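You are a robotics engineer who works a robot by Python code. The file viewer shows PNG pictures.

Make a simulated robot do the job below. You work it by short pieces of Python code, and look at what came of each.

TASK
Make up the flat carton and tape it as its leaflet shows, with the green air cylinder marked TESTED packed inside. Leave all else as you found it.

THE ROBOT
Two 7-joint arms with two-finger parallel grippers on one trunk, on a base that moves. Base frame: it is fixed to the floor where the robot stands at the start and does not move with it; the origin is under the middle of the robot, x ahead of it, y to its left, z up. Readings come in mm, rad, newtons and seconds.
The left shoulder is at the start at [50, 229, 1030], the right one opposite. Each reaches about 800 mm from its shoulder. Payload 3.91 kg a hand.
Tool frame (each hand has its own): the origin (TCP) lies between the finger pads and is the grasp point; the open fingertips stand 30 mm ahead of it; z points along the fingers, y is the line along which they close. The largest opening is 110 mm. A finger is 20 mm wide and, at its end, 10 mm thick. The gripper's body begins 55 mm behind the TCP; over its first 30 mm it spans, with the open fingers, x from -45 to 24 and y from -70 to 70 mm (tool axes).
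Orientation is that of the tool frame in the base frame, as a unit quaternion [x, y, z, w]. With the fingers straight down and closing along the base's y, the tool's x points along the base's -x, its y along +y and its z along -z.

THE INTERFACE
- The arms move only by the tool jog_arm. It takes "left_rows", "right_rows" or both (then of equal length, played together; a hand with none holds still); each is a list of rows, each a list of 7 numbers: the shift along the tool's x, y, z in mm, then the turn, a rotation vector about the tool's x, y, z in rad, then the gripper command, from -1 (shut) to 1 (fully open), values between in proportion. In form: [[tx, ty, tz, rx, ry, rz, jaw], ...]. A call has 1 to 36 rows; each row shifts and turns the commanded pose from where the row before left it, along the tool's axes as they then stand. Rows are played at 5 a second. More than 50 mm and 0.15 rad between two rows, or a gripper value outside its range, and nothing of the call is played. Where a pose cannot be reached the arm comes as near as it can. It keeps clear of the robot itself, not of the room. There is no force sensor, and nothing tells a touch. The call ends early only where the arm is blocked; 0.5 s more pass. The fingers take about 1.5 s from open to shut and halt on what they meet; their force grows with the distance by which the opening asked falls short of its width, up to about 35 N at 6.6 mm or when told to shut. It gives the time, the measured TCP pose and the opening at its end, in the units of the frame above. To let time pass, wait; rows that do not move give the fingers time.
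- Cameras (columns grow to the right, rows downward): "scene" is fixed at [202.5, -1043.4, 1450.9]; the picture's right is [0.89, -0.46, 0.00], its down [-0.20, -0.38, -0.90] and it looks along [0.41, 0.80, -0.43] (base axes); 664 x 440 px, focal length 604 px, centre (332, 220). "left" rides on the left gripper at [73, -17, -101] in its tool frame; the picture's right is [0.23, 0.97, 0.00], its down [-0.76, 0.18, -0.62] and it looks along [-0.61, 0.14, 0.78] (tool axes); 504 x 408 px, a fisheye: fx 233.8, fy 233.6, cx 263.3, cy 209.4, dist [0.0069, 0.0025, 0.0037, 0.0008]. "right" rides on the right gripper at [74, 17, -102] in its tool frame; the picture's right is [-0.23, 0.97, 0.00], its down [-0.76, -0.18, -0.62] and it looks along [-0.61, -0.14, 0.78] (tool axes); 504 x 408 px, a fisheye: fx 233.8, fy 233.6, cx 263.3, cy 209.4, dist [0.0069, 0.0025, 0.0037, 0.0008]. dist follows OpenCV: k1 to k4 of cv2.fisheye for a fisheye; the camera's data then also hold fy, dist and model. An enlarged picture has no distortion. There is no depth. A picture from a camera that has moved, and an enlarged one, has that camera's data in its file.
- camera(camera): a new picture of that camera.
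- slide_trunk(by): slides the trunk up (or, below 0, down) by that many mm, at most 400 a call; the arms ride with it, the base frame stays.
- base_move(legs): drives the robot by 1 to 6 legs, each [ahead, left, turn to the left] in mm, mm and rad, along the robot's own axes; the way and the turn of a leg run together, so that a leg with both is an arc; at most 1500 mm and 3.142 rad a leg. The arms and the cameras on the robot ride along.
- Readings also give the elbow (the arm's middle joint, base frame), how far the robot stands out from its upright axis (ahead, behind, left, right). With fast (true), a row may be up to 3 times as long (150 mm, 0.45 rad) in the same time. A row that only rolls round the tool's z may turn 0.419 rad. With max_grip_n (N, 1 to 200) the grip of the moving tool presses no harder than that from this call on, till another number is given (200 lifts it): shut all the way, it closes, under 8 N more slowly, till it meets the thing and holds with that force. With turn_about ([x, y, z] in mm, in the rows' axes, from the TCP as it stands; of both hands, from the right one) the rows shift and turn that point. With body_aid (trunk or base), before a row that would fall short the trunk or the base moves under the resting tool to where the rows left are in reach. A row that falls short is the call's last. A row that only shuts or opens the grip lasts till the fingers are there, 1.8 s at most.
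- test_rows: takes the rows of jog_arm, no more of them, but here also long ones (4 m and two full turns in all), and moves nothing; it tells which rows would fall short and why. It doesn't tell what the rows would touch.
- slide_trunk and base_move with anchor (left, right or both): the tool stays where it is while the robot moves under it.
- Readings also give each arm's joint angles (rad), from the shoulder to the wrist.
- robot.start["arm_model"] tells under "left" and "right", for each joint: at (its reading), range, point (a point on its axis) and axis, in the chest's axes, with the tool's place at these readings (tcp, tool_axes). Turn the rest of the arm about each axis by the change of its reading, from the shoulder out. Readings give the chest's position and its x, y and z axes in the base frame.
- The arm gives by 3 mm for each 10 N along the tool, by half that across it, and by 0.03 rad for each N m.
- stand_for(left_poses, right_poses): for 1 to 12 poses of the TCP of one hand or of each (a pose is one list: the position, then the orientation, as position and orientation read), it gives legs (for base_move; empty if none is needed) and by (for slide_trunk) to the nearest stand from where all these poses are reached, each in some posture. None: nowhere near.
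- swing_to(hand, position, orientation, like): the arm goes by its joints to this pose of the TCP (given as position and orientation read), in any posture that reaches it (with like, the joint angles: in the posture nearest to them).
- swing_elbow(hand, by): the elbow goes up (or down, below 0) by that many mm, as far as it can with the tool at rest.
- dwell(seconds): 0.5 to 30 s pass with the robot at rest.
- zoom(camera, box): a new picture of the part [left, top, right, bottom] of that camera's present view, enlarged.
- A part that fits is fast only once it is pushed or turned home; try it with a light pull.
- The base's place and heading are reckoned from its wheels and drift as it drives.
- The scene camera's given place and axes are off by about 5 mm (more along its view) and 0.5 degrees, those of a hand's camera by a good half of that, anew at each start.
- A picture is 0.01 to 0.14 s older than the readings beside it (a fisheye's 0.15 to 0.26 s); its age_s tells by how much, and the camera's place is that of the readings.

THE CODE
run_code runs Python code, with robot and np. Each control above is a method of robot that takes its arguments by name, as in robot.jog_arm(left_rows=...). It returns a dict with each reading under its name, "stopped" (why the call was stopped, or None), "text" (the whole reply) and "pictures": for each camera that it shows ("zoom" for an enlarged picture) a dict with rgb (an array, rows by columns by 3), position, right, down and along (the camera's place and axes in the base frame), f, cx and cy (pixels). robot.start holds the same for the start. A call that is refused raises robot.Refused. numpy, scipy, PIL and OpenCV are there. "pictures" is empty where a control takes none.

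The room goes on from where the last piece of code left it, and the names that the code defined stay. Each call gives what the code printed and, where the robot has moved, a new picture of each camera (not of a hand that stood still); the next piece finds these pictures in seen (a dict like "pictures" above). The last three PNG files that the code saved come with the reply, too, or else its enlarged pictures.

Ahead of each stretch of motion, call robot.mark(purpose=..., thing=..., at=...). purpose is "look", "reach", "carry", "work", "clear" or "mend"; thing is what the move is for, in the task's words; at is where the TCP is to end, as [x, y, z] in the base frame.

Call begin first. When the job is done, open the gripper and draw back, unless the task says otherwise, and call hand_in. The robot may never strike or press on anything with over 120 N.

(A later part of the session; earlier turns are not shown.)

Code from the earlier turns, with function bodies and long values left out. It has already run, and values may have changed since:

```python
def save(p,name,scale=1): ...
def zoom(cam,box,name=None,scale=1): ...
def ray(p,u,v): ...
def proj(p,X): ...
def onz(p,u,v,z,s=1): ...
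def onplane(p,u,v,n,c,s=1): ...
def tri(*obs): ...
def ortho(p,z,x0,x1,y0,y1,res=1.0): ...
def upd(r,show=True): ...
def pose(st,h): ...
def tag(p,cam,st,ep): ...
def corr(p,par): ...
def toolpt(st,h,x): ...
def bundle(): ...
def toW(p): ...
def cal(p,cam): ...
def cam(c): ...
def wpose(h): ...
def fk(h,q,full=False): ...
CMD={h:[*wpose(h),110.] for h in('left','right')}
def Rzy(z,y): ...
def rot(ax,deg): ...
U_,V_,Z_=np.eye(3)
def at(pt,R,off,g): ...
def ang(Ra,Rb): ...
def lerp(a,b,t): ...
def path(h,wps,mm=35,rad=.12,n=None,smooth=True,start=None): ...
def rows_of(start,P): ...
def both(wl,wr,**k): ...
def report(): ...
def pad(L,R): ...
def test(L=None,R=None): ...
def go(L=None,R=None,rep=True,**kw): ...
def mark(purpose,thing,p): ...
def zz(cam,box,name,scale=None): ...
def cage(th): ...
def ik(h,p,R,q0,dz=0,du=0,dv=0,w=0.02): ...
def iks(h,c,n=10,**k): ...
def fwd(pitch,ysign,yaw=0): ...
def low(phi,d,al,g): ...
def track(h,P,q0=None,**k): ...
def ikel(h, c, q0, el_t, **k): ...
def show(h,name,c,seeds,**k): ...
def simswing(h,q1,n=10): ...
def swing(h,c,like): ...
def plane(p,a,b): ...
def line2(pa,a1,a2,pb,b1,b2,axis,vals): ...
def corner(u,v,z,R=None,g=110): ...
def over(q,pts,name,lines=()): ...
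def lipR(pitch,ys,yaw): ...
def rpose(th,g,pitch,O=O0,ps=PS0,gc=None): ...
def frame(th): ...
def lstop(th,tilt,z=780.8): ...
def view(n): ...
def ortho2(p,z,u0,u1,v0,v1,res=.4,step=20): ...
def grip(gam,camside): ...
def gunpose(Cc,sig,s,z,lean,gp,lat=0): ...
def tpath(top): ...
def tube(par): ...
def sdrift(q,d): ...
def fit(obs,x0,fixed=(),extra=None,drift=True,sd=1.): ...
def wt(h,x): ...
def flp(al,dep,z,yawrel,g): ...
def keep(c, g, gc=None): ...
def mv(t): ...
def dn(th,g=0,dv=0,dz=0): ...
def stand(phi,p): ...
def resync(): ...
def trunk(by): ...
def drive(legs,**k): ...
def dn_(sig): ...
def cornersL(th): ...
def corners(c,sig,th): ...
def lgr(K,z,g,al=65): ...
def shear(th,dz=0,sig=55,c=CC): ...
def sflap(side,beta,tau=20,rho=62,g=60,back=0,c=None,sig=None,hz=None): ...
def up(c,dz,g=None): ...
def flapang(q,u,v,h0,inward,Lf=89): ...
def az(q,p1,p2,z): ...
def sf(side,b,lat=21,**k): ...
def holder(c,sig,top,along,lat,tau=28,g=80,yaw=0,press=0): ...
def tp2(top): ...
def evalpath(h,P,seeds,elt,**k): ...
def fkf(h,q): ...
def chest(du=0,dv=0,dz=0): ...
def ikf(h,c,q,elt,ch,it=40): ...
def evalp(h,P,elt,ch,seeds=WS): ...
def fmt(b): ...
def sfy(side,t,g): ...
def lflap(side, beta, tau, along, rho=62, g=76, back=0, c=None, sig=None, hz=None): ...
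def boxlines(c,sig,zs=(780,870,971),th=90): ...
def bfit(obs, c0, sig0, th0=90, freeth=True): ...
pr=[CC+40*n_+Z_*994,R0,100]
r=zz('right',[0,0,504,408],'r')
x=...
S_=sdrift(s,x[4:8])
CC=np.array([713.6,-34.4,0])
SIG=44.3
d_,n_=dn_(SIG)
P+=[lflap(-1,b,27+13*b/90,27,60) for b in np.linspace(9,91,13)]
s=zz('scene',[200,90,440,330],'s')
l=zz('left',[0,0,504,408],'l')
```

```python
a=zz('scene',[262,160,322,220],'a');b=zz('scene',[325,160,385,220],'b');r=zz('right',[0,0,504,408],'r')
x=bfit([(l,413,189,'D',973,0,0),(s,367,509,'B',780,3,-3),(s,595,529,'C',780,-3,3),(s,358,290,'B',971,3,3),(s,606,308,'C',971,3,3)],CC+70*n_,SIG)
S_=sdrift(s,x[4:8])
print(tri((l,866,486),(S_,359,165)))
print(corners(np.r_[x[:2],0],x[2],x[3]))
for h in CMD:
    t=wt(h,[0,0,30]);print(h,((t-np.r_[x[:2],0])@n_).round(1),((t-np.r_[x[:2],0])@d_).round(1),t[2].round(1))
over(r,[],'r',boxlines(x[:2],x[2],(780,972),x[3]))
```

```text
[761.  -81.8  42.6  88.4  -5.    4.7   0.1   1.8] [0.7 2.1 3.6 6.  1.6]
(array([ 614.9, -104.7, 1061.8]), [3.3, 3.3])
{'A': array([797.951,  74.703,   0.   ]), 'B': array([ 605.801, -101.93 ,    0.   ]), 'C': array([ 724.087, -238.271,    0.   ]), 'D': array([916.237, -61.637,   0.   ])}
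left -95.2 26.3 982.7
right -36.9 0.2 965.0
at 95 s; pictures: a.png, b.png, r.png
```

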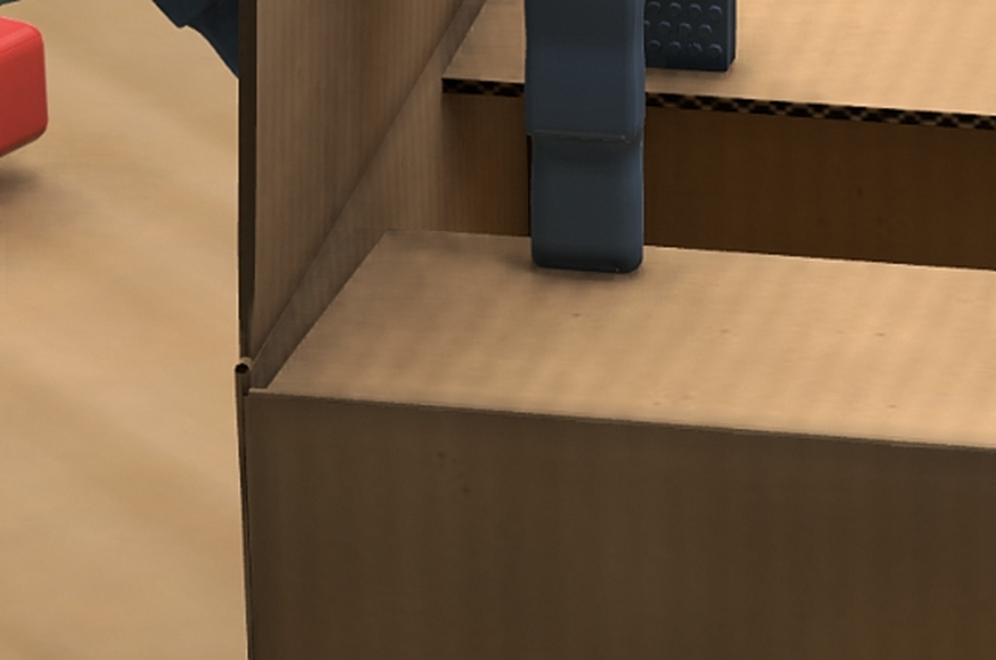

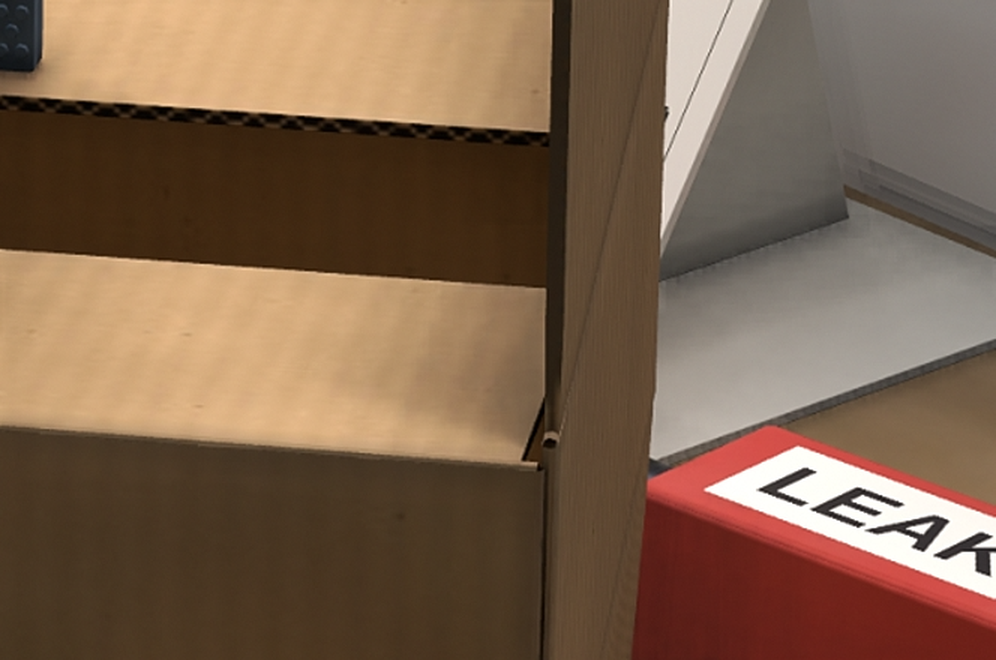

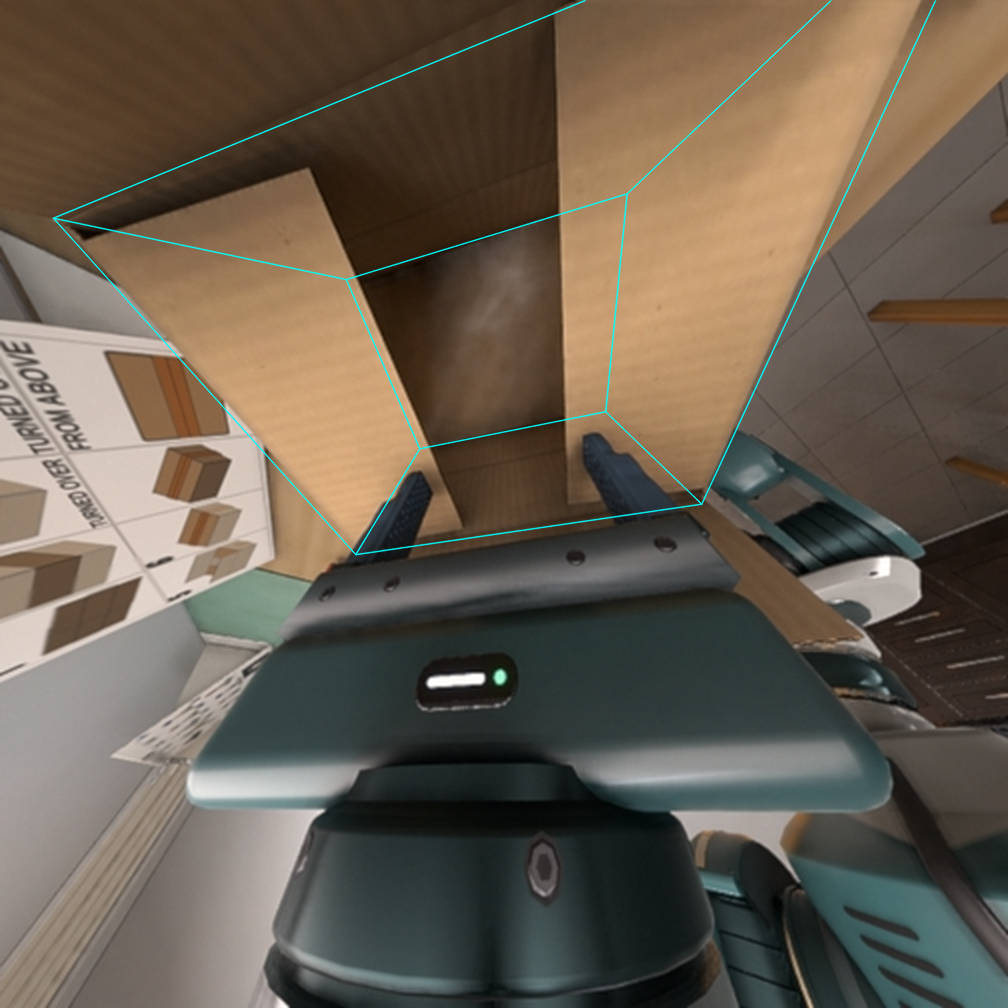

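```python
CC=np.array([761.,-82,0]);SIG=43.6;d_,n_=dn_(SIG)
def tipat(lat,along,z,tau,side,g,off=(0,0,30),c=None,sig=None):
    c=CC if c is None else c;d,n=dn_(SIG if sig is None else sig);t=np.radians(tau)
    return at(np.r_[c[:2],z]+n*lat+d*along,Rzy(-Z_*np.cos(t)-n*side*np.sin(t),-d),off,g)
def loc(h,off=(0,0,30)):
    t=wt(h,list(off))-np.r_[CC[:2],0];return np.round([t@n_,t@d_,t[2]],1)
wr=[tipat(-36,0,992,0,1,100),tipat(-15,0,1001,1,1,100),tipat(30,0,1001,3,1,100),tipat(47,0,992,4,1,100),tipat(48,0,965,4,1,100)]
wl=[tipat(-103,24,990,39,-1,76),tipat(-112,14,1035,31,-1,76),tipat(-112,4,1070,24,-1,76),tipat(-96,0,1077,20,-1,76,off=(2,0,30))]
L,R=both(wl,wr,mm=20,rad=.06)
print(len(L));test(L,R);track('left',L);track('right',R)
for a,b in zip(L,R):
    ta=a[0]+a[1]@[10,0,30]-CC;tb=b[0]+b[1]@[0,0,30]-CC;print(np.round([ta@n_,ta@d_,ta[2],tb@n_,tb[2]]))
```

```text
8
every row is in reach
track err 0.0 min margin 0.54 [ 1.65  0.47 -1.48  1.76 -1.64  1.37  0.5 ] elbow [ 544.  326. 1249.]
track err 0.0 min margin 0.3 [ 1.39  0.23 -1.34  0.95  1.39 -1.63 -1.63] elbow [ 562. -305. 1174.]
[ -97.   23. 1001.  -36.  985.]
[-100.   20. 1014.  -32.  996.]
[-102.   16. 1029.  -12. 1001.]
[-104.   14. 1042.    5. 1001.]
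[-105.   10. 1057.   23. 1001.]
[-104.    6. 1070.   41.  998.]
[-100.    2. 1077.   48.  985.]
[ -88.   -0. 1080.   48.  965.]
at 95 s; pictures: scene
```

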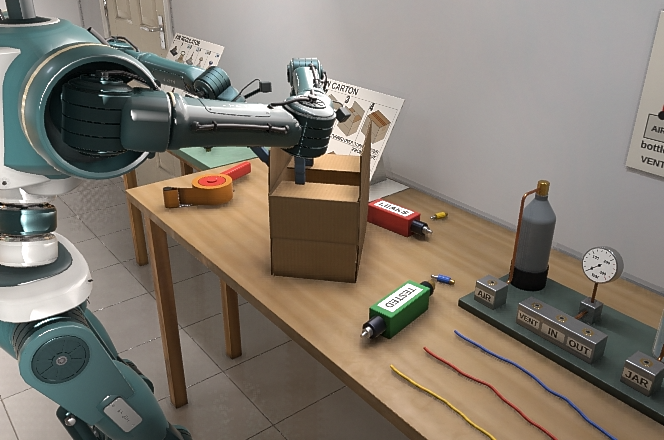

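```python
L,R=both(wl,wr,mm=15,rad=.05)
mark('mend','carton long flap (new contact on its top edge)',L[-1])
go(L,R)
s=zz('scene',[230,90,470,330],'s');l=zz('left',[0,0,504,408],'l');r=zz('right',[0,0,504,408],'r')
K=corners(CC,SIG,90)
over(l,[wt('left',[10,43,30]),wt('left',[10,-43,30])],'l',boxlines(CC,SIG,(780,974))+[(K['A']-1.5*n_+Z_*1064,K['B']-1.5*n_+Z_*1064)])
over(r,[],'r',boxlines(CC,SIG,(780,974)));print(loc('left'),loc('right'))
```

```text
left [ 686.6   -2.3 1105.6] err [0.2 1.4 1.1] rot [-0.007 -0.015  0.001] gap 76.8 q [ 1.64  0.48 -1.47  1.78 -1.66  1.37  0.52] elb [ 546.  332. 1250.]
right [ 792.6 -115.6  993.7] err [-2.9  2.7 -1.2] rot [ 0.009  0.008 -0.002] gap 100.2 q [ 1.37  0.23 -1.31  0.96  1.37 -1.64 -1.62] elb [ 563. -305. 1172.]
[ -98.3    1.2 1077.6] [ 43.7  -0.2 963.8]
at 98 s; pictures: scene, right, left, s.png, l.png, r.png
```

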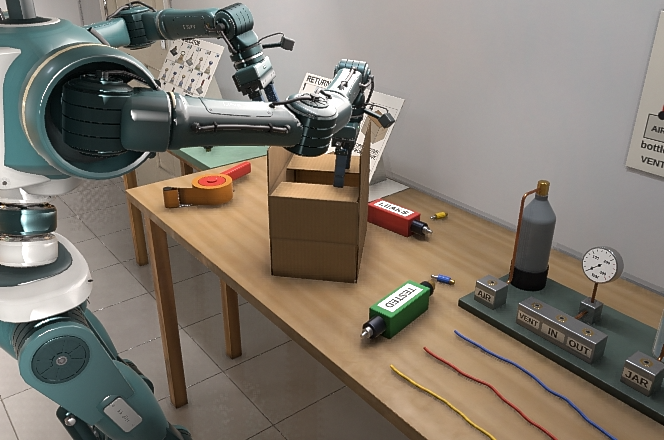

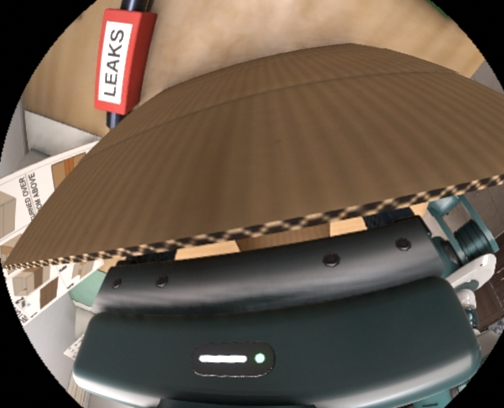

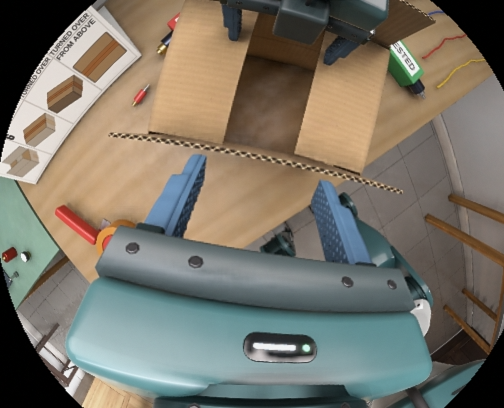

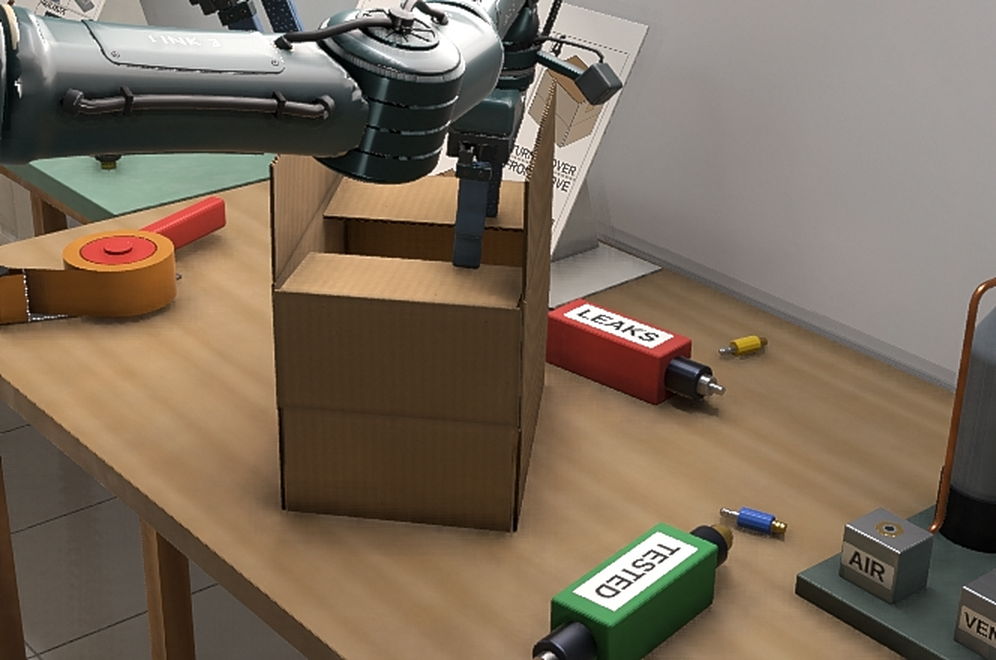

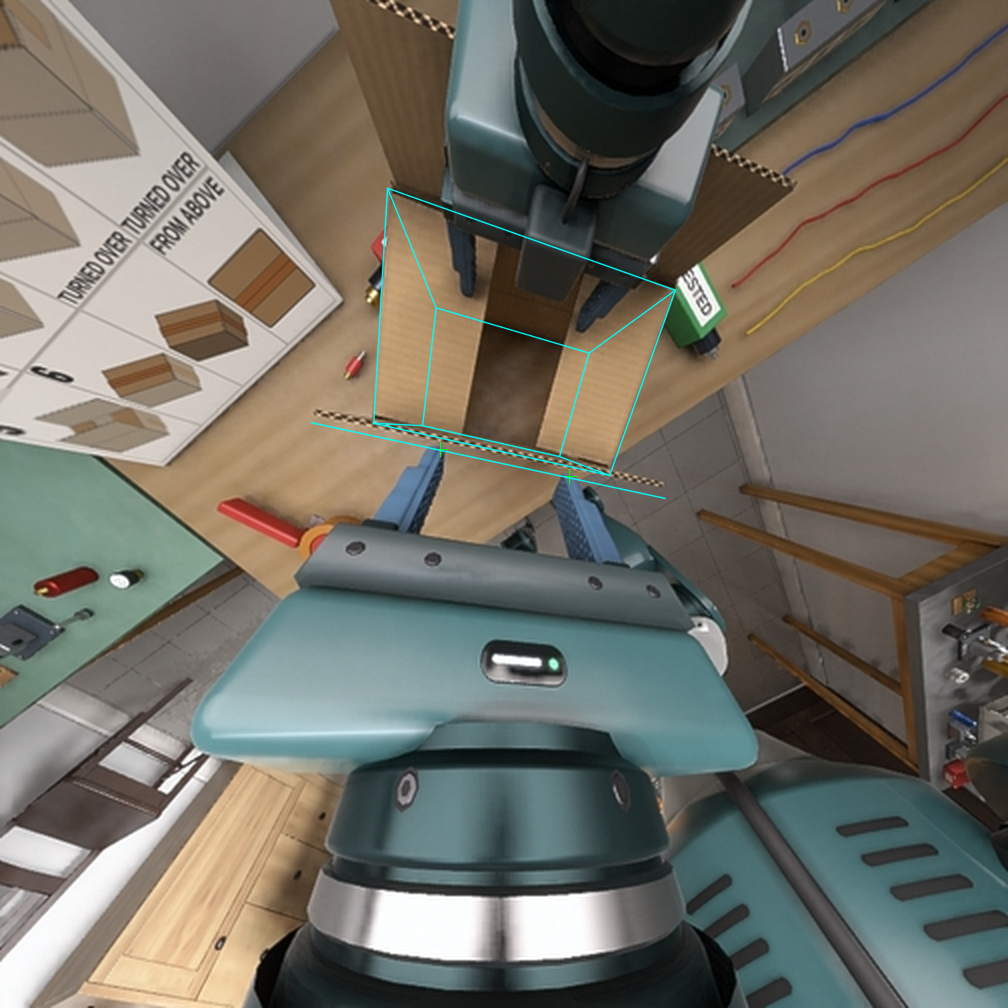

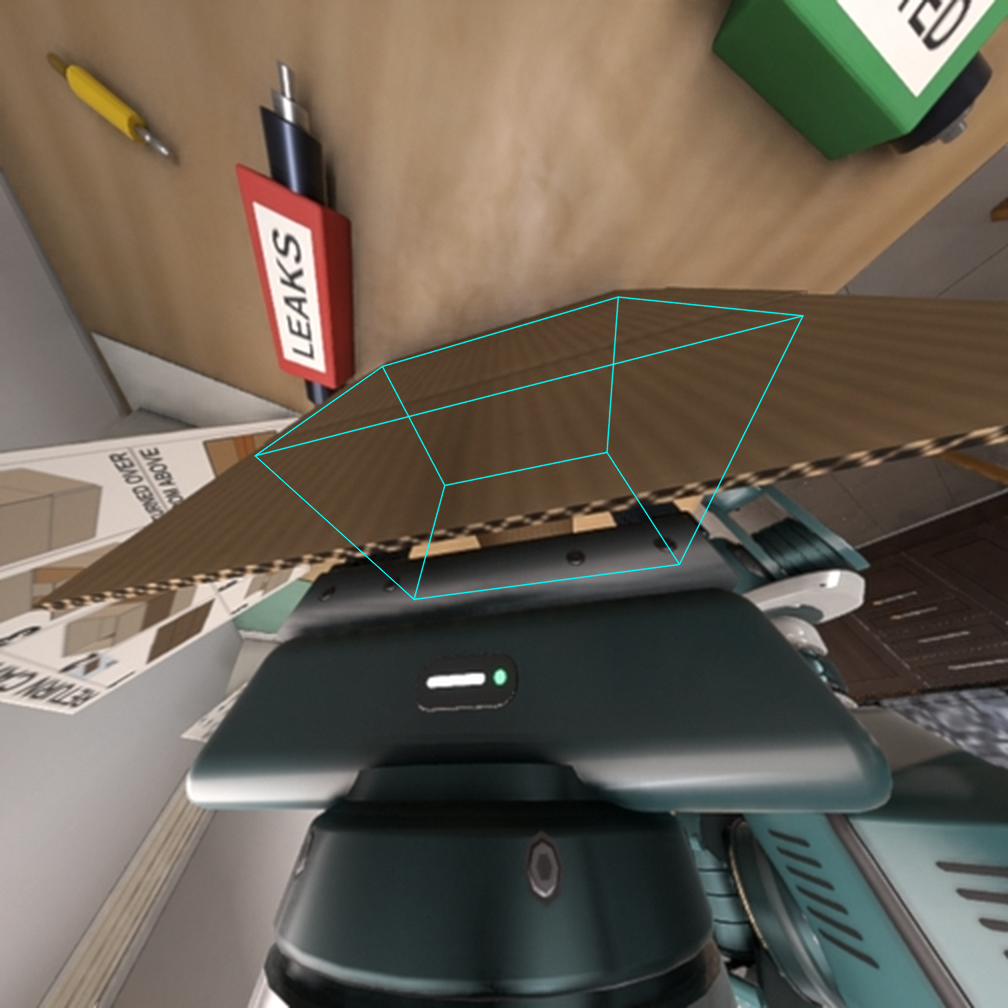

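```python
def lo(X): t=np.array(X)-np.r_[CC[:2],0];return np.round([t@n_,t@d_,t[2]],1)
a=zz('left',[145,185,225,235],'a');b=zz('left',[270,215,350,265],'b')
for z in(1060,1064,1068):
    A_,B_=onz(l,313,412,z),onz(l,663,484,z);print(z,lo(A_),lo(B_),np.linalg.norm(A_-B_).round(1))
S_=sdrift(s,x[4:8]);X,e=tri((l,663,484),(S_,272,166));print(lo(X),e)
over(a,[wt('left',[10,-38.4,30]),wt('left',[-10,-38.4,30])],'a');over(b,[wt('left',[10,38.4,30]),wt('left',[-10,38.4,30])],'b')
```

```text
1060 [ -85.4  131.5 1060. ] [ -81.7 -127.3 1060. ] 258.8
1064 [ -85.1  128.9 1064. ] [ -81.4 -123.9 1064. ] 252.8
1068 [ -84.8  126.3 1068. ] [ -81.2 -120.5 1068. ] 246.9
[ -85.5 -127.  1062. ] [4.0, 4.0]
at 98 s; pictures: a.png, b.png
```

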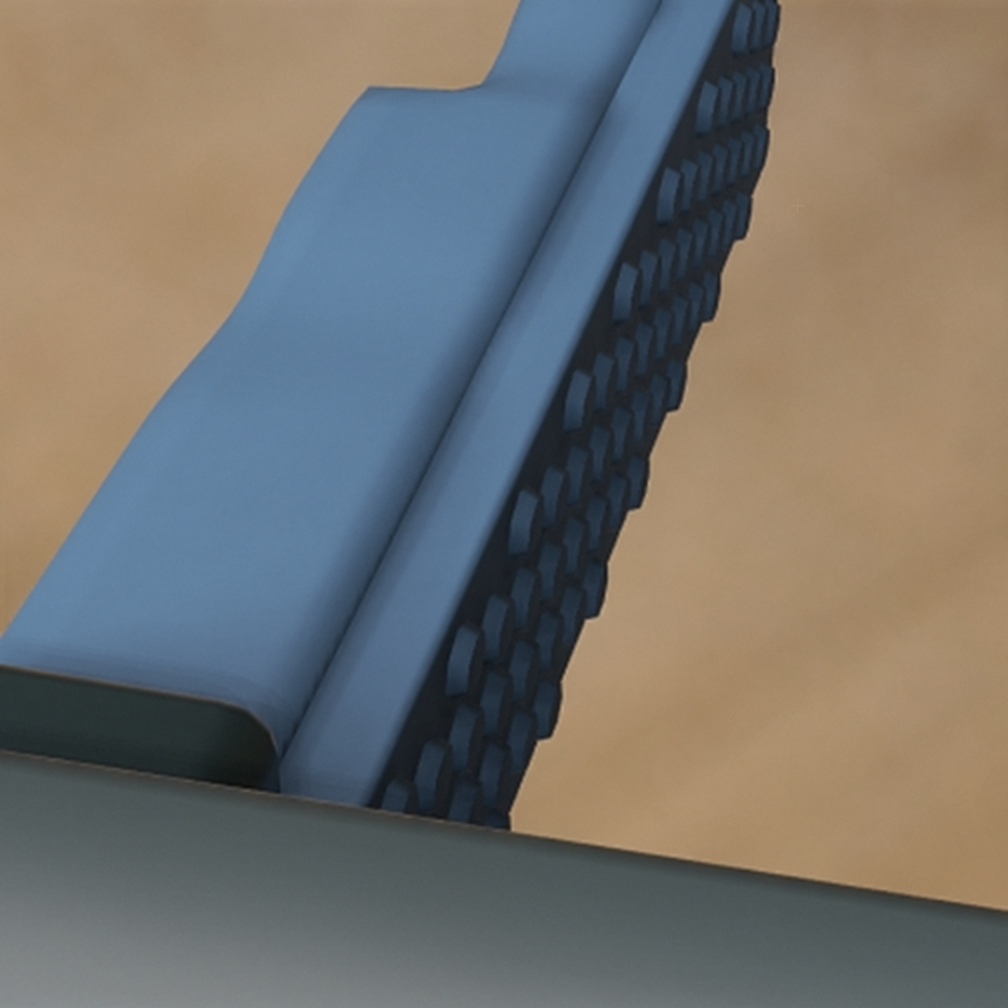

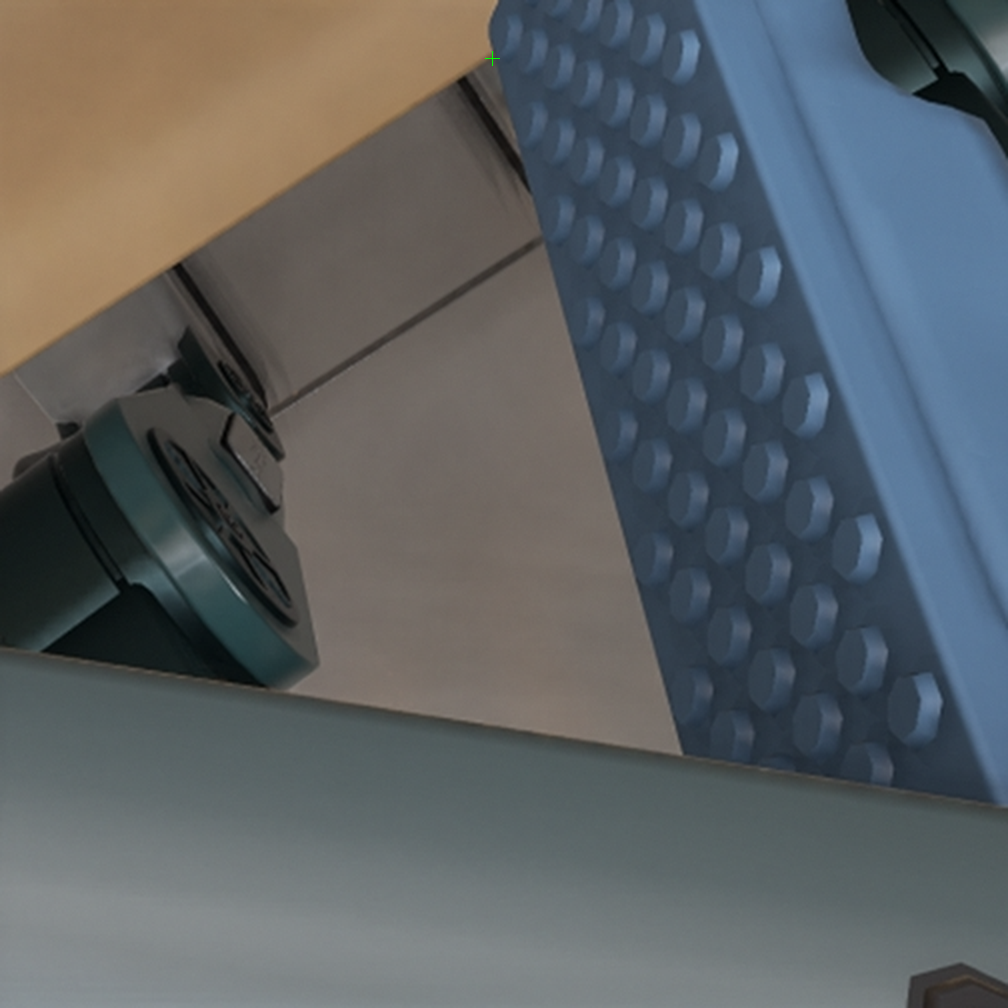

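```python
def edge(side,beta,tau,along,dl=0,g=76,x0=2,R_=89.5,hz=None,c=None,sig=None,dlat=0):
    b=np.radians(beta);hz=hz or 974
    # x0: place of the contact on the fingertip's end, towards the carton's middle
    return tipat(side*(93-(R_-dl)*np.sin(b))+dlat,along,hz+(R_-dl)*np.cos(b),tau,side,g,off=(-side*x0,0,30),c=c,sig=sig)
P=[edge(-1,5,20,0,-7,dlat=1),edge(-1,5,20,0,-1,dlat=1),edge(-1,5.5,20,0,2,dlat=1),edge(-1,7,20,0,4,dlat=1)]
P+=[edge(-1,b,np.interp(b,[7,20,55],[20,21,36]),0,np.interp(b,[7,20,40,55],[4,4,2,1]),dlat=1) for b in (10,14,19,25,31,37,43,49,55)]
test(L=P)
mark('work','carton long flap (fold)',P[-1])
go(L=P)
s=zz('scene',[230,90,470,330],'s');l=zz('left',[0,0,504,408],'l')
over(l,[],'l',boxlines(CC,SIG,(780,974)))
```

```text
every row is in reach
left [ 734.6  -54.4 1054.4] err [ 0.3 -0.5  6.5] rot [-0.01  -0.018  0.005] gap 76.8 q [ 1.49  0.41 -1.53  1.7  -1.97  1.02  0.57] elb [ 553.  310. 1198.]
right [ 793.1 -114.8  996.5] err [-2.5  3.4  1.6] rot [ 0.012  0.009 -0.002] gap 100.2 q [ 1.38  0.23 -1.31  0.96  1.38 -1.64 -1.62] elb [ 564. -308. 1169.]
at 101 s; pictures: scene, left, s.png, l.png
```

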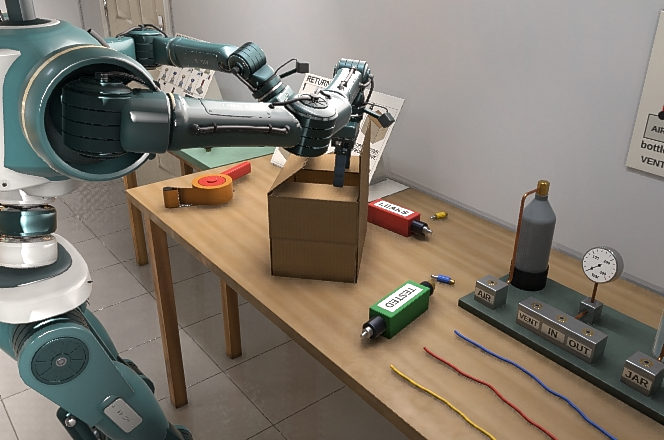

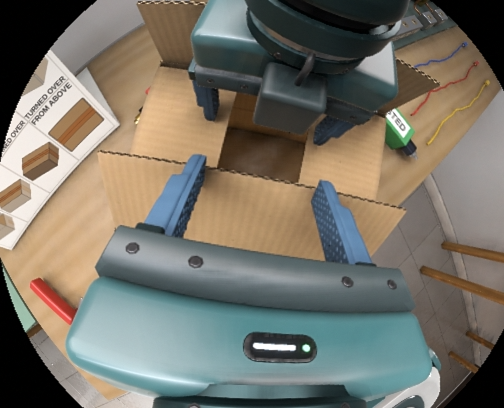

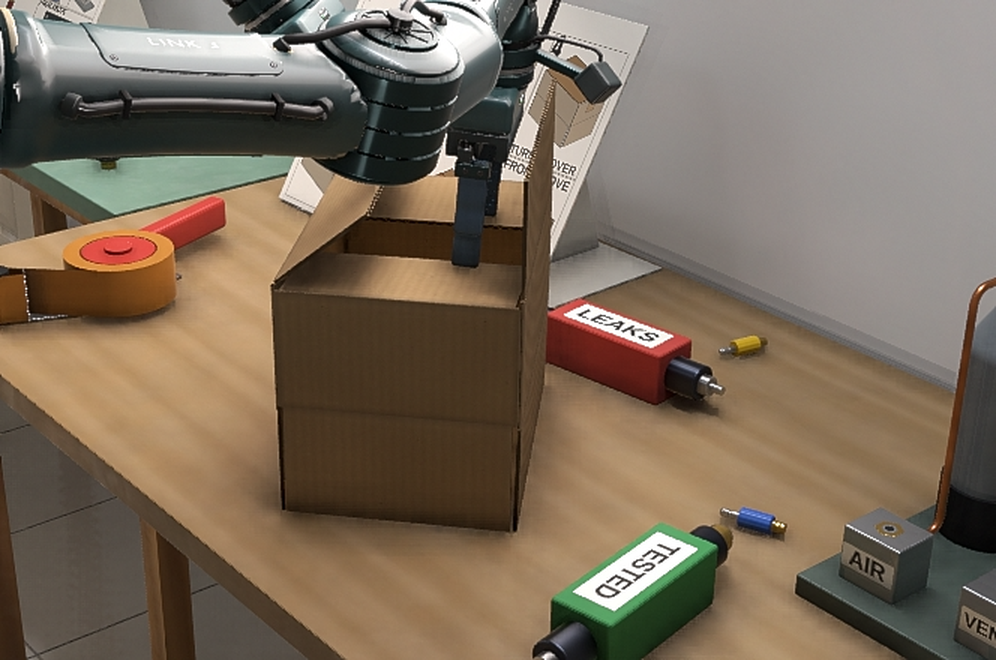

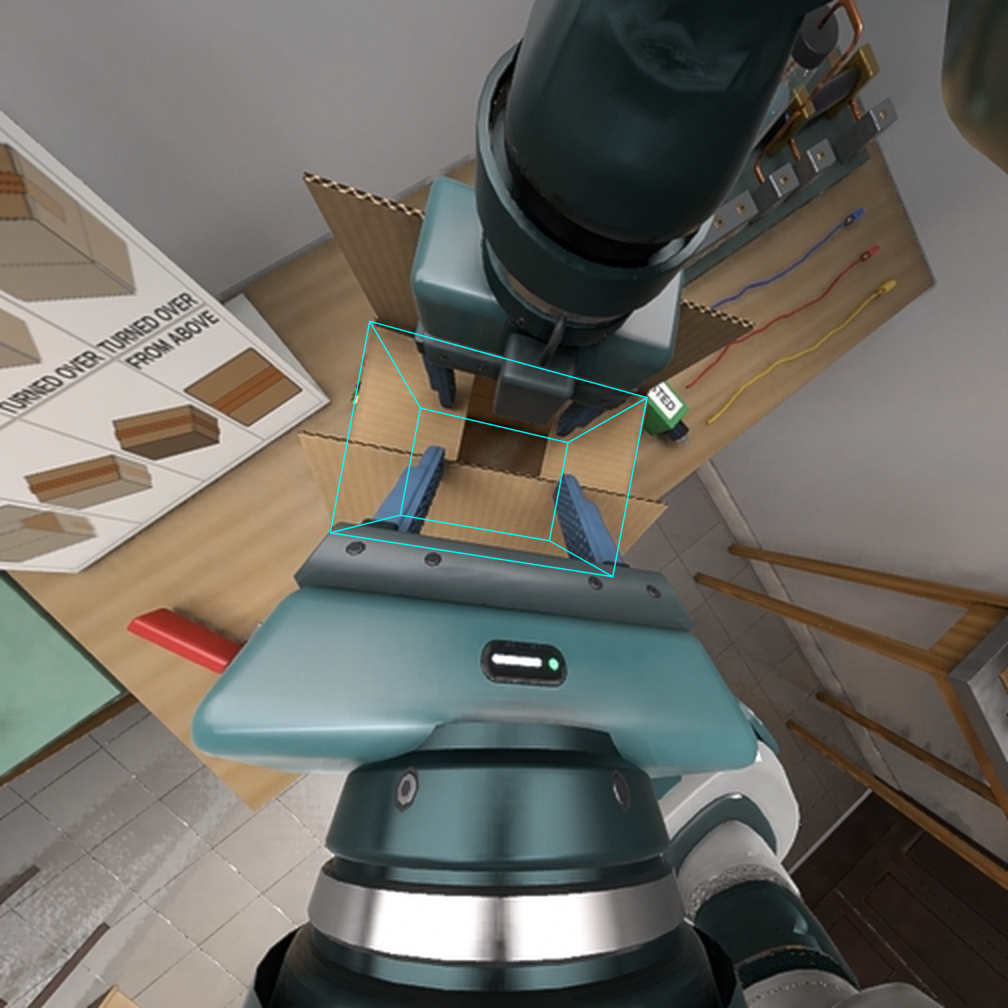

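```python
def face(side,b,tau,along,rc,**k): return lflap(side,b,tau,along,rc+10*np.sin(np.radians(b+tau)),**k)
CN=CC-70*n_
Ld=[face(-1,b,np.interp(b,[55,90],[36,44]),0,75.6) for b in(62,69,76,83,89)]
Lu=[face(-1,b,np.interp(b,[55,90],[36,44]),0,75.6) for b in(80,70,60,50,41)]
Lu+=path('left',[tipat(-62,0,1056,36,-1,76)],n=2,start=Lu[-1])
wr=[tipat(48,0,1020,4,1,100),tipat(54,-3,1070,2,1,92),tipat(85,-8,1080,0,1,84),tipat(112,-10,1066,2,1,80),tipat(112,-10,1020,4,1,80),tipat(108,-10,995,5,1,80)]
R=path('right',wr,n=12);L=Ld+Lu
test(L,R);track('right',R)
for b in R:
    tb=b[0]+b[1]@[0,0,30]-CC;print(np.round([tb@n_,tb[2]]),end=' ')
```

```text
every row is in reach
track err 0.0 min margin 0.2 [ 1.46  0.21 -1.29  0.7   1.39 -1.68 -1.86] elbow [ 565. -299. 1195.]
[ 48. 985.] [  48. 1005.] [  48. 1025.] [  50. 1048.] [  53. 1067.] [  65. 1076.] [  88. 1080.] [ 108. 1071.] [ 112. 1057.] [ 112. 1036.] [ 112. 1015.] [108. 995.]
at 101 s; pictures: scene
```

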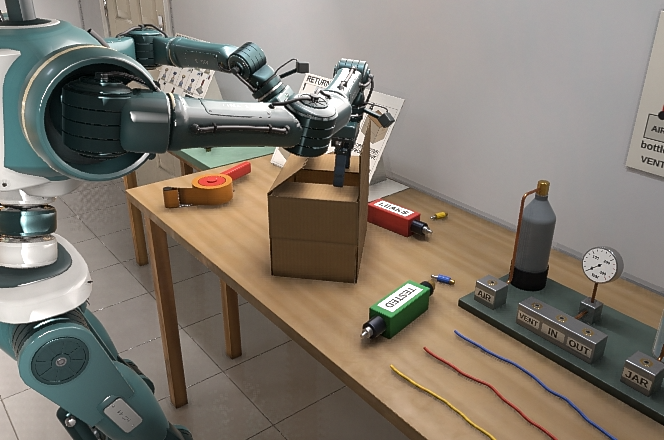

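```python
wr=[tipat(48,0,1020,4,1,100),tipat(54,-3,1070,2,1,92),tipat(87,-8,1082,0,1,84),tipat(116,-12,1067,1,1,80),tipat(116,-12,1020,3,1,80),tipat(112,-12,995,4,1,80)]
R=path('right',wr,n=12);test(L,R)
mark('work','carton long flap (crease fully)',Ld[-1])
go(L,R)
s=zz('scene',[230,90,470,330],'s');l=zz('left',[0,0,504,408],'l')
over(l,[],'l',boxlines(CC,SIG,(780,974)));print(loc('left'),loc('right'))
```

```text
every row is in reach
left [ 708.3  -23.8 1080.6] err [2.2 0.5 0.3] rot [-0.009 -0.012  0.004] gap 76.8 q [ 1.54  0.53 -1.5   1.86 -1.92  1.08  0.6 ] elb [ 539.  344. 1217.]
right [ 828.6 -173.3 1023. ] err [-2.3 -0.4 -1.9] rot [ 0.011  0.016 -0.006] gap 80.4 q [ 1.46  0.22 -1.3   0.72  1.4  -1.68 -1.85] elb [ 565. -303. 1196.]
[ -60.5    2.1 1056.6] [110.1 -14.1 993.1]
at 104 s; pictures: scene, right, left, s.png, l.png
```

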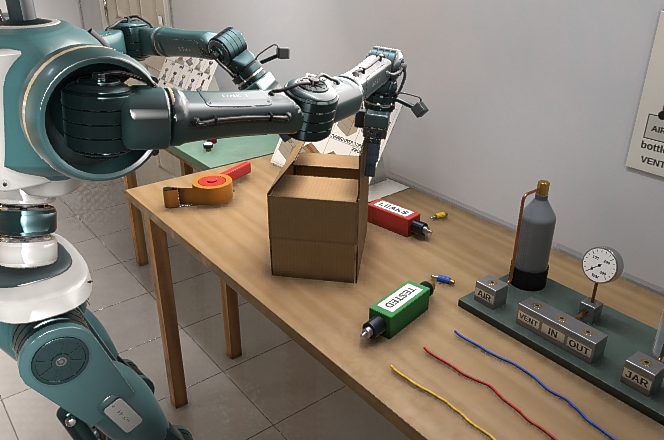

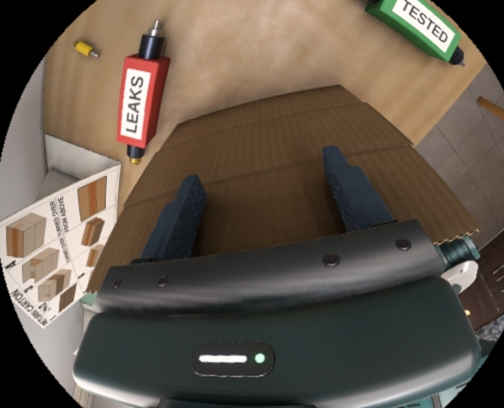

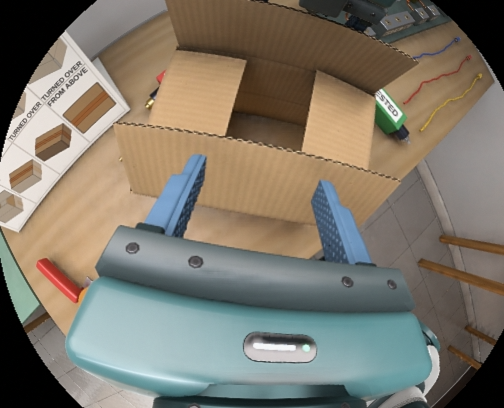

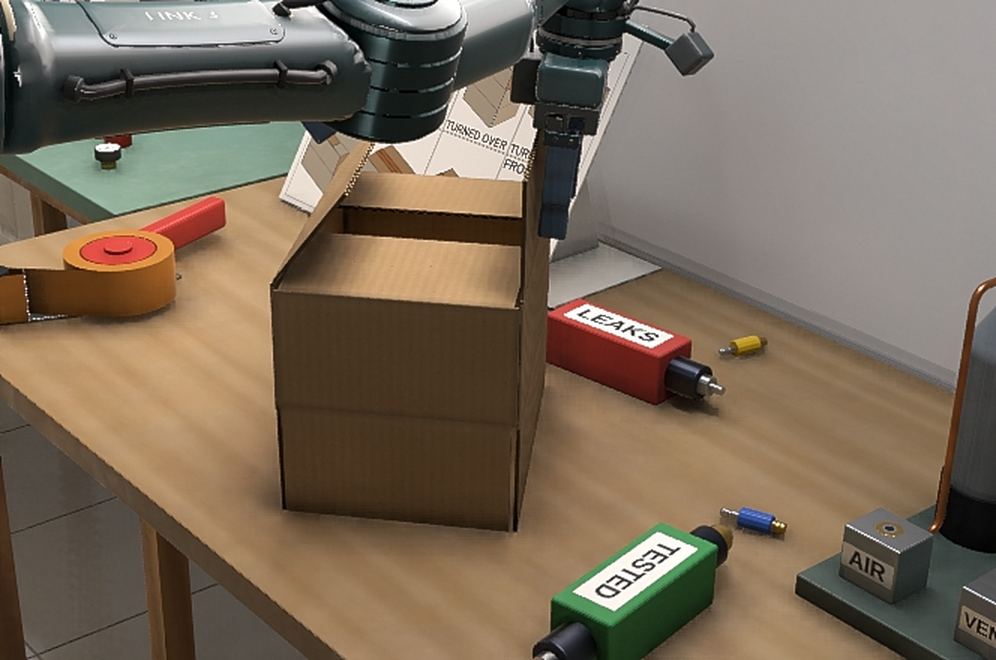

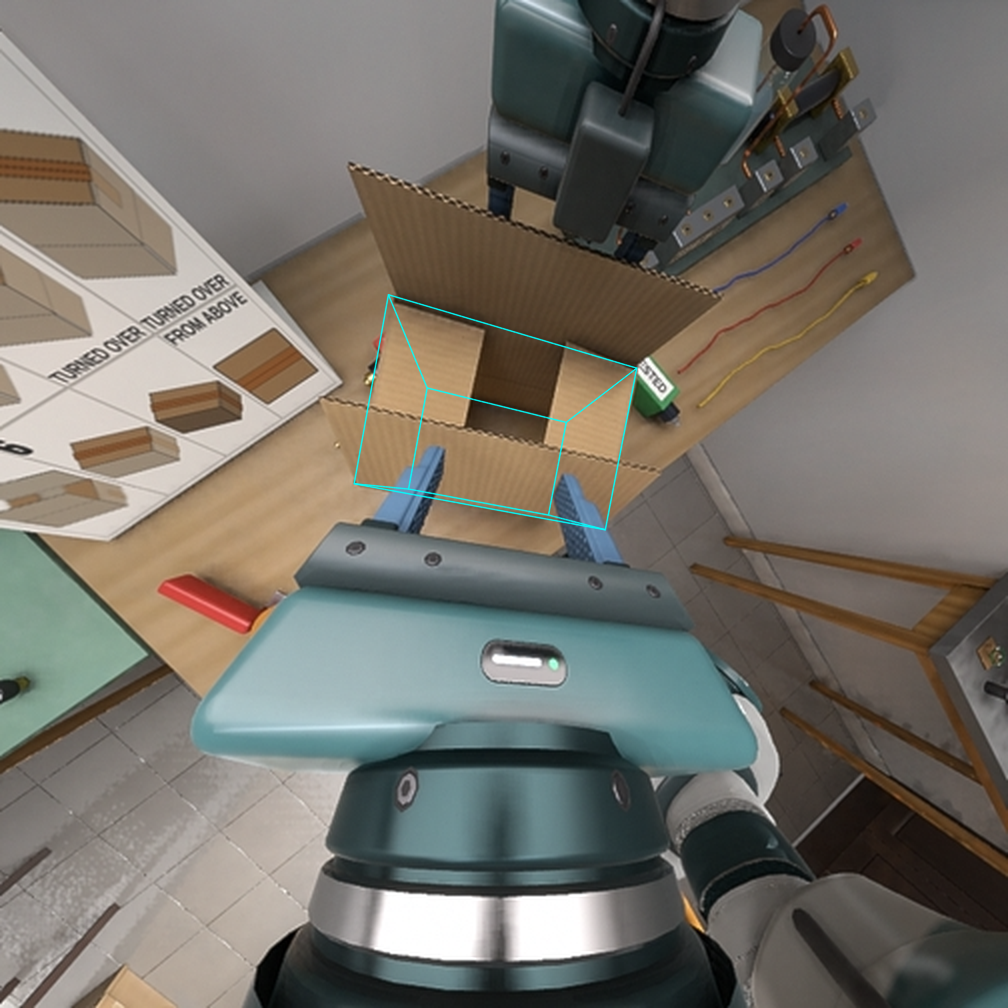

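```python
R=path('right',[tipat(35.5,-12,988,4,1,80)],mm=9)
L=path('left',[tipat(-62-70,2,1052,36,-1,76)],n=len(R))
mark('mend','carton (push back to its place)',R[-1])
ok=go(L,R)
CC=CN.copy()
if ok:
    wr=[tipat(113,-6,1005,6,1,80),tipat(115,14,1058,13,1,80),tipat(100,30,1078,18,1,80)]
    R=path('right',wr,mm=22,rad=.06)
    L=path('left',[face(-1,42,34,30,66,back=8)],n=len(R))
    test(L,R);mark('reach','carton long flaps',R[-1]);go(L,R)
s=zz('scene',[200,90,440,330],'s');l=zz('left',[0,0,504,408],'l');r=zz('right',[0,0,504,408],'r')
K=corners(CC,SIG,90)
over(l,[],'l',boxlines(CC,SIG,(780,974)));over(r,[wt('right',[-10,40,30]),wt('right',[10,40,30])],'r',boxlines(CC,SIG,(780,974)));print(loc('left'),loc('right'))
```

```text
left [ 659.2   28.5 1076.3] err [-0.1  0.8  0. ] rot [-0.009 -0.012  0.004] gap 76.8 q [ 1.55  0.74 -1.52  2.12 -1.94  1.08  0.65] elb [ 502.  400. 1216.]
right [ 776.5 -116.  1017.6] err [-1.7  1.5 -0.3] rot [ 0.008  0.014 -0.002] gap 80.4 q [ 1.41  0.28 -1.31  1.09  1.42 -1.69 -1.54] elb [ 561. -320. 1179.]
every row is in reach
left [ 688.8   36.7 1063.5] err [ 0.1 -0.7  0.4] rot [-0.009 -0.009  0.001] gap 76.8 q [ 1.53  0.73 -1.52  2.   -1.89  1.06  0.53] elb [ 505.  395. 1211.]
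right [ 810.1  -89.9 1105.6] err [ 0.2 -0.1 -0.9] rot [ 0.006  0.014 -0.003] gap 80.4 q [ 1.62 -0.04 -1.19  0.35  1.54 -1.86 -1.88] elb [ 569. -223. 1243.]
[ -48.7   29.6 1038.8] [  99.9   29.9 1077.2]
at 108 s; pictures: scene, right, left, s.png, l.png, r.png
```

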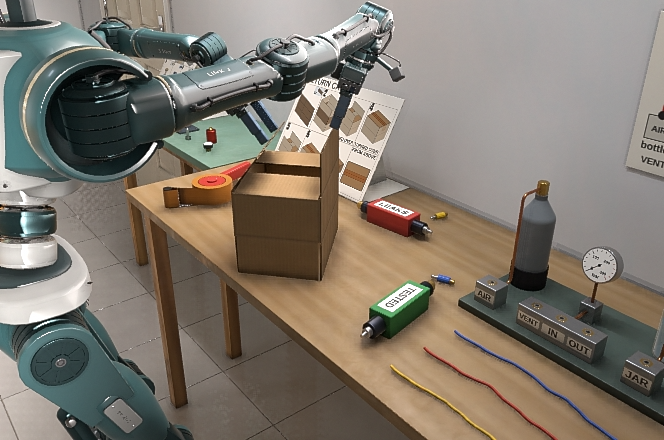

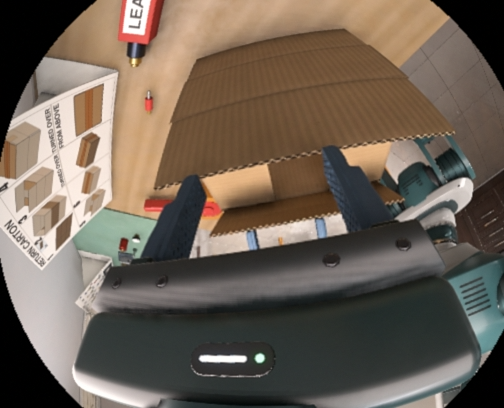

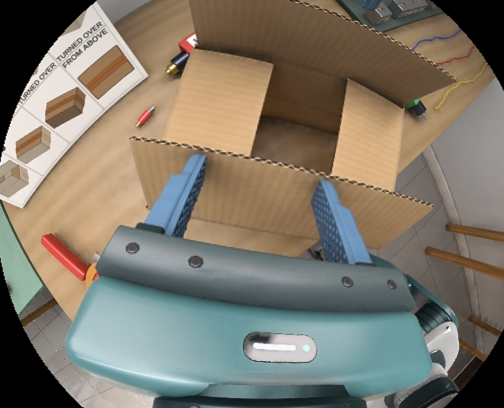

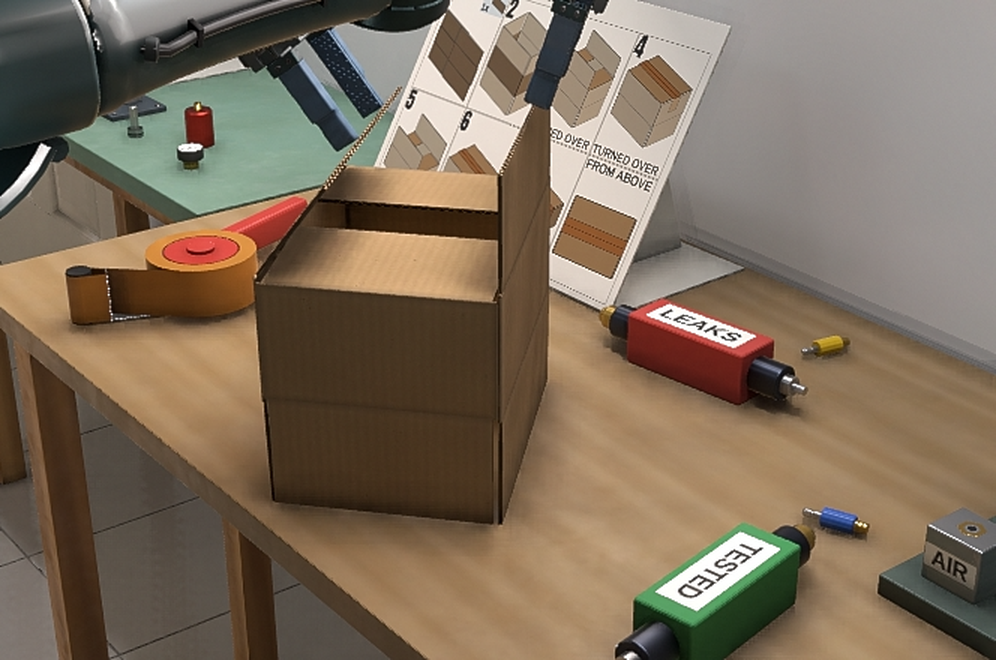

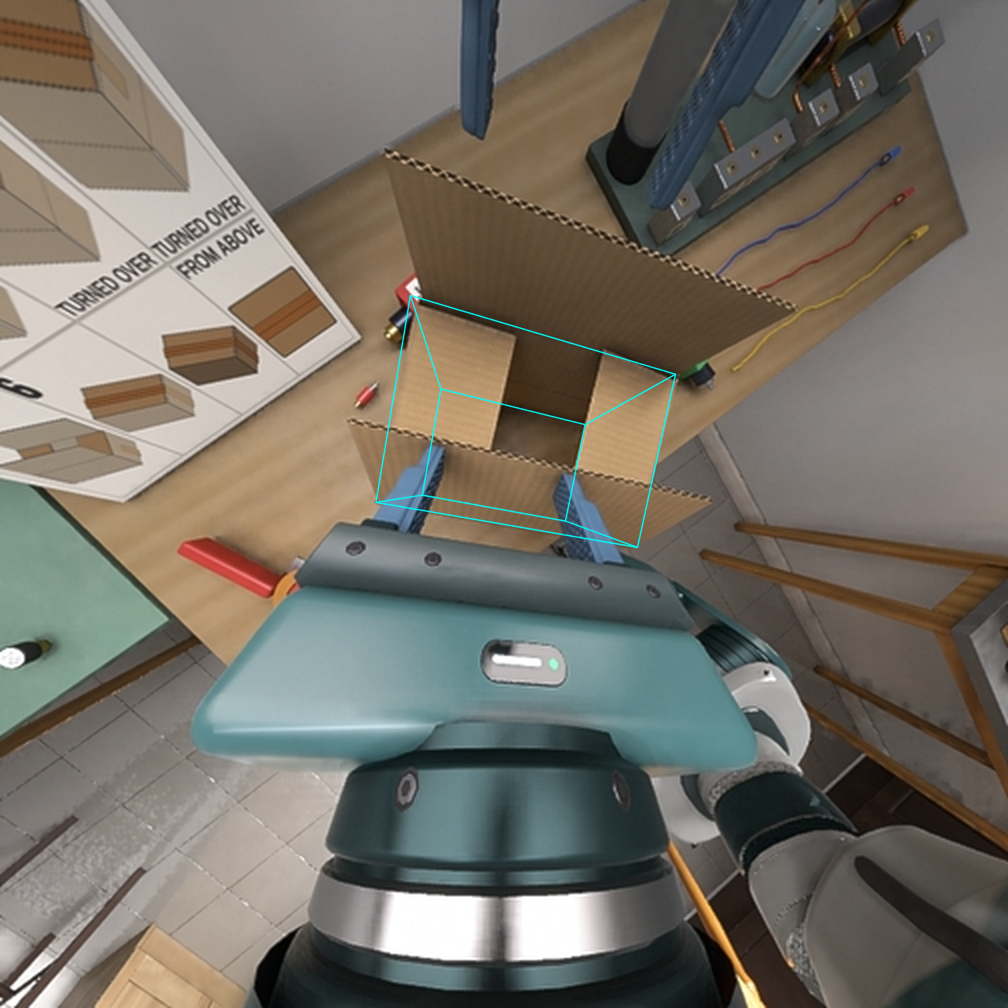

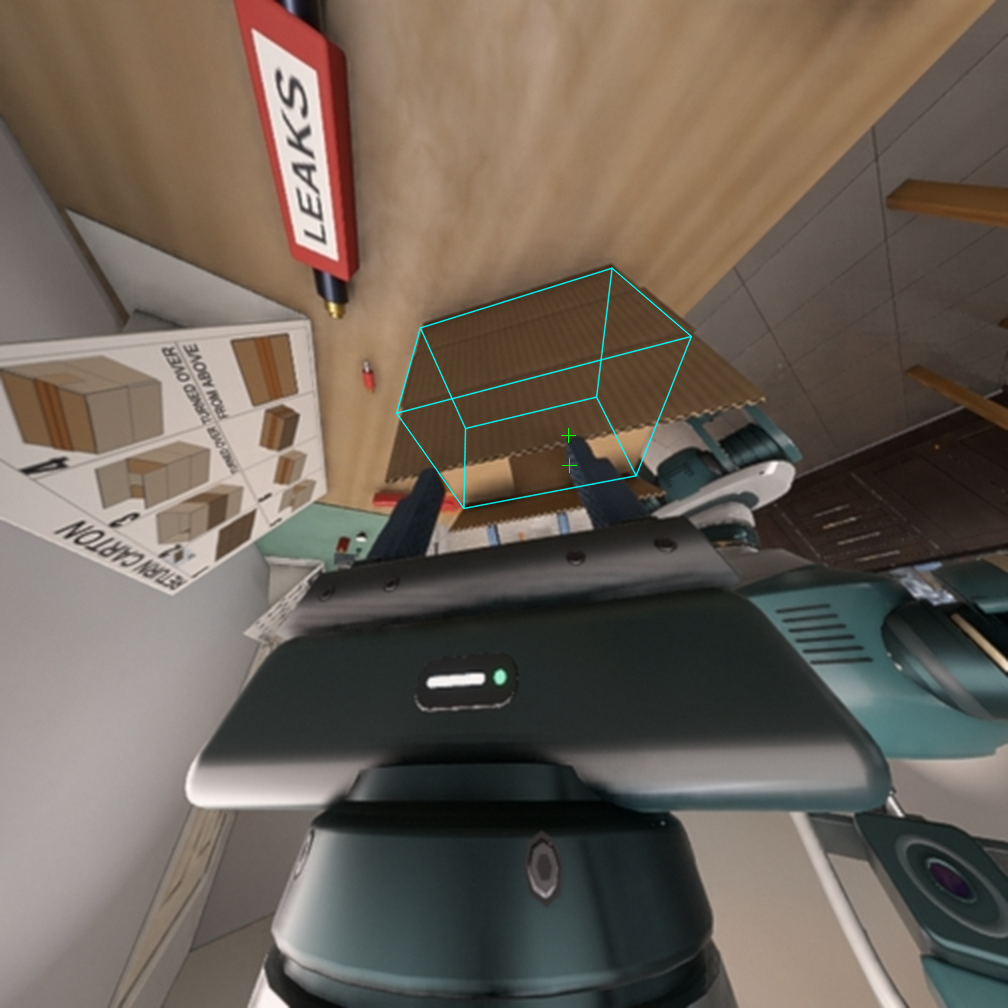

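```python
x=bfit([(l,415,295,'D',974,-3,0),(l,672,373,'C',974,-3,0),(r,612,264,'C',780,-3,3),(r,421,323,'D',780,-3,3),(r,686,333,'C',974,0,3),(r,399,406,'D',974,0,3),
 (s,273,500,'B',780,3,-3),(s,500,522,'C',780,-3,3),(s,255,283,'B',974,0,3),(s,501,296,'C',974,0,3),(s,547,380,'D',780,-3,3)],CC,SIG)
S_=sdrift(s,x[4:8])
for nm,ob in dict(Dtop=[(l,386,151),(r,385,484)],Ctop=[(l,794,309),(r,765,399),(S_,500,176)],Atop=[(l,349,420),(S_,400,88)],Btop=[(l,711,500),(S_,325,188)]).items():
    X,e=tri(*ob);print(nm,lo(X),e)
print(lo(onz(r,385,484,1063)),lo(onz(r,765,399,1063)),lo(np.r_[x[:2],0]))
```

```text
[715.  -29.8  43.4  87.7   3.2   1.8   0.2   2.2] [0.4 1.4 1.7 0.7 5.2 4.8 3.9 2.4 6.3 0.8 3. ]
Dtop [  91.9  120.1 1064. ] [1.2, 1.2]
Ctop [  91.6 -129.9 1062.8] [2.3, 1.3, 2.1]
Atop [ -35.5  127.1 1043.2] [0.2, 0.2]
Btop [ -35.8 -123.  1045.2] [1.7, 1.7]
[  90.3  122.6 1063. ] [  92.9 -127.5 1063. ] [0.5 2.6 0. ]
at 108 s; pictures: none, as the robot has not moved
```

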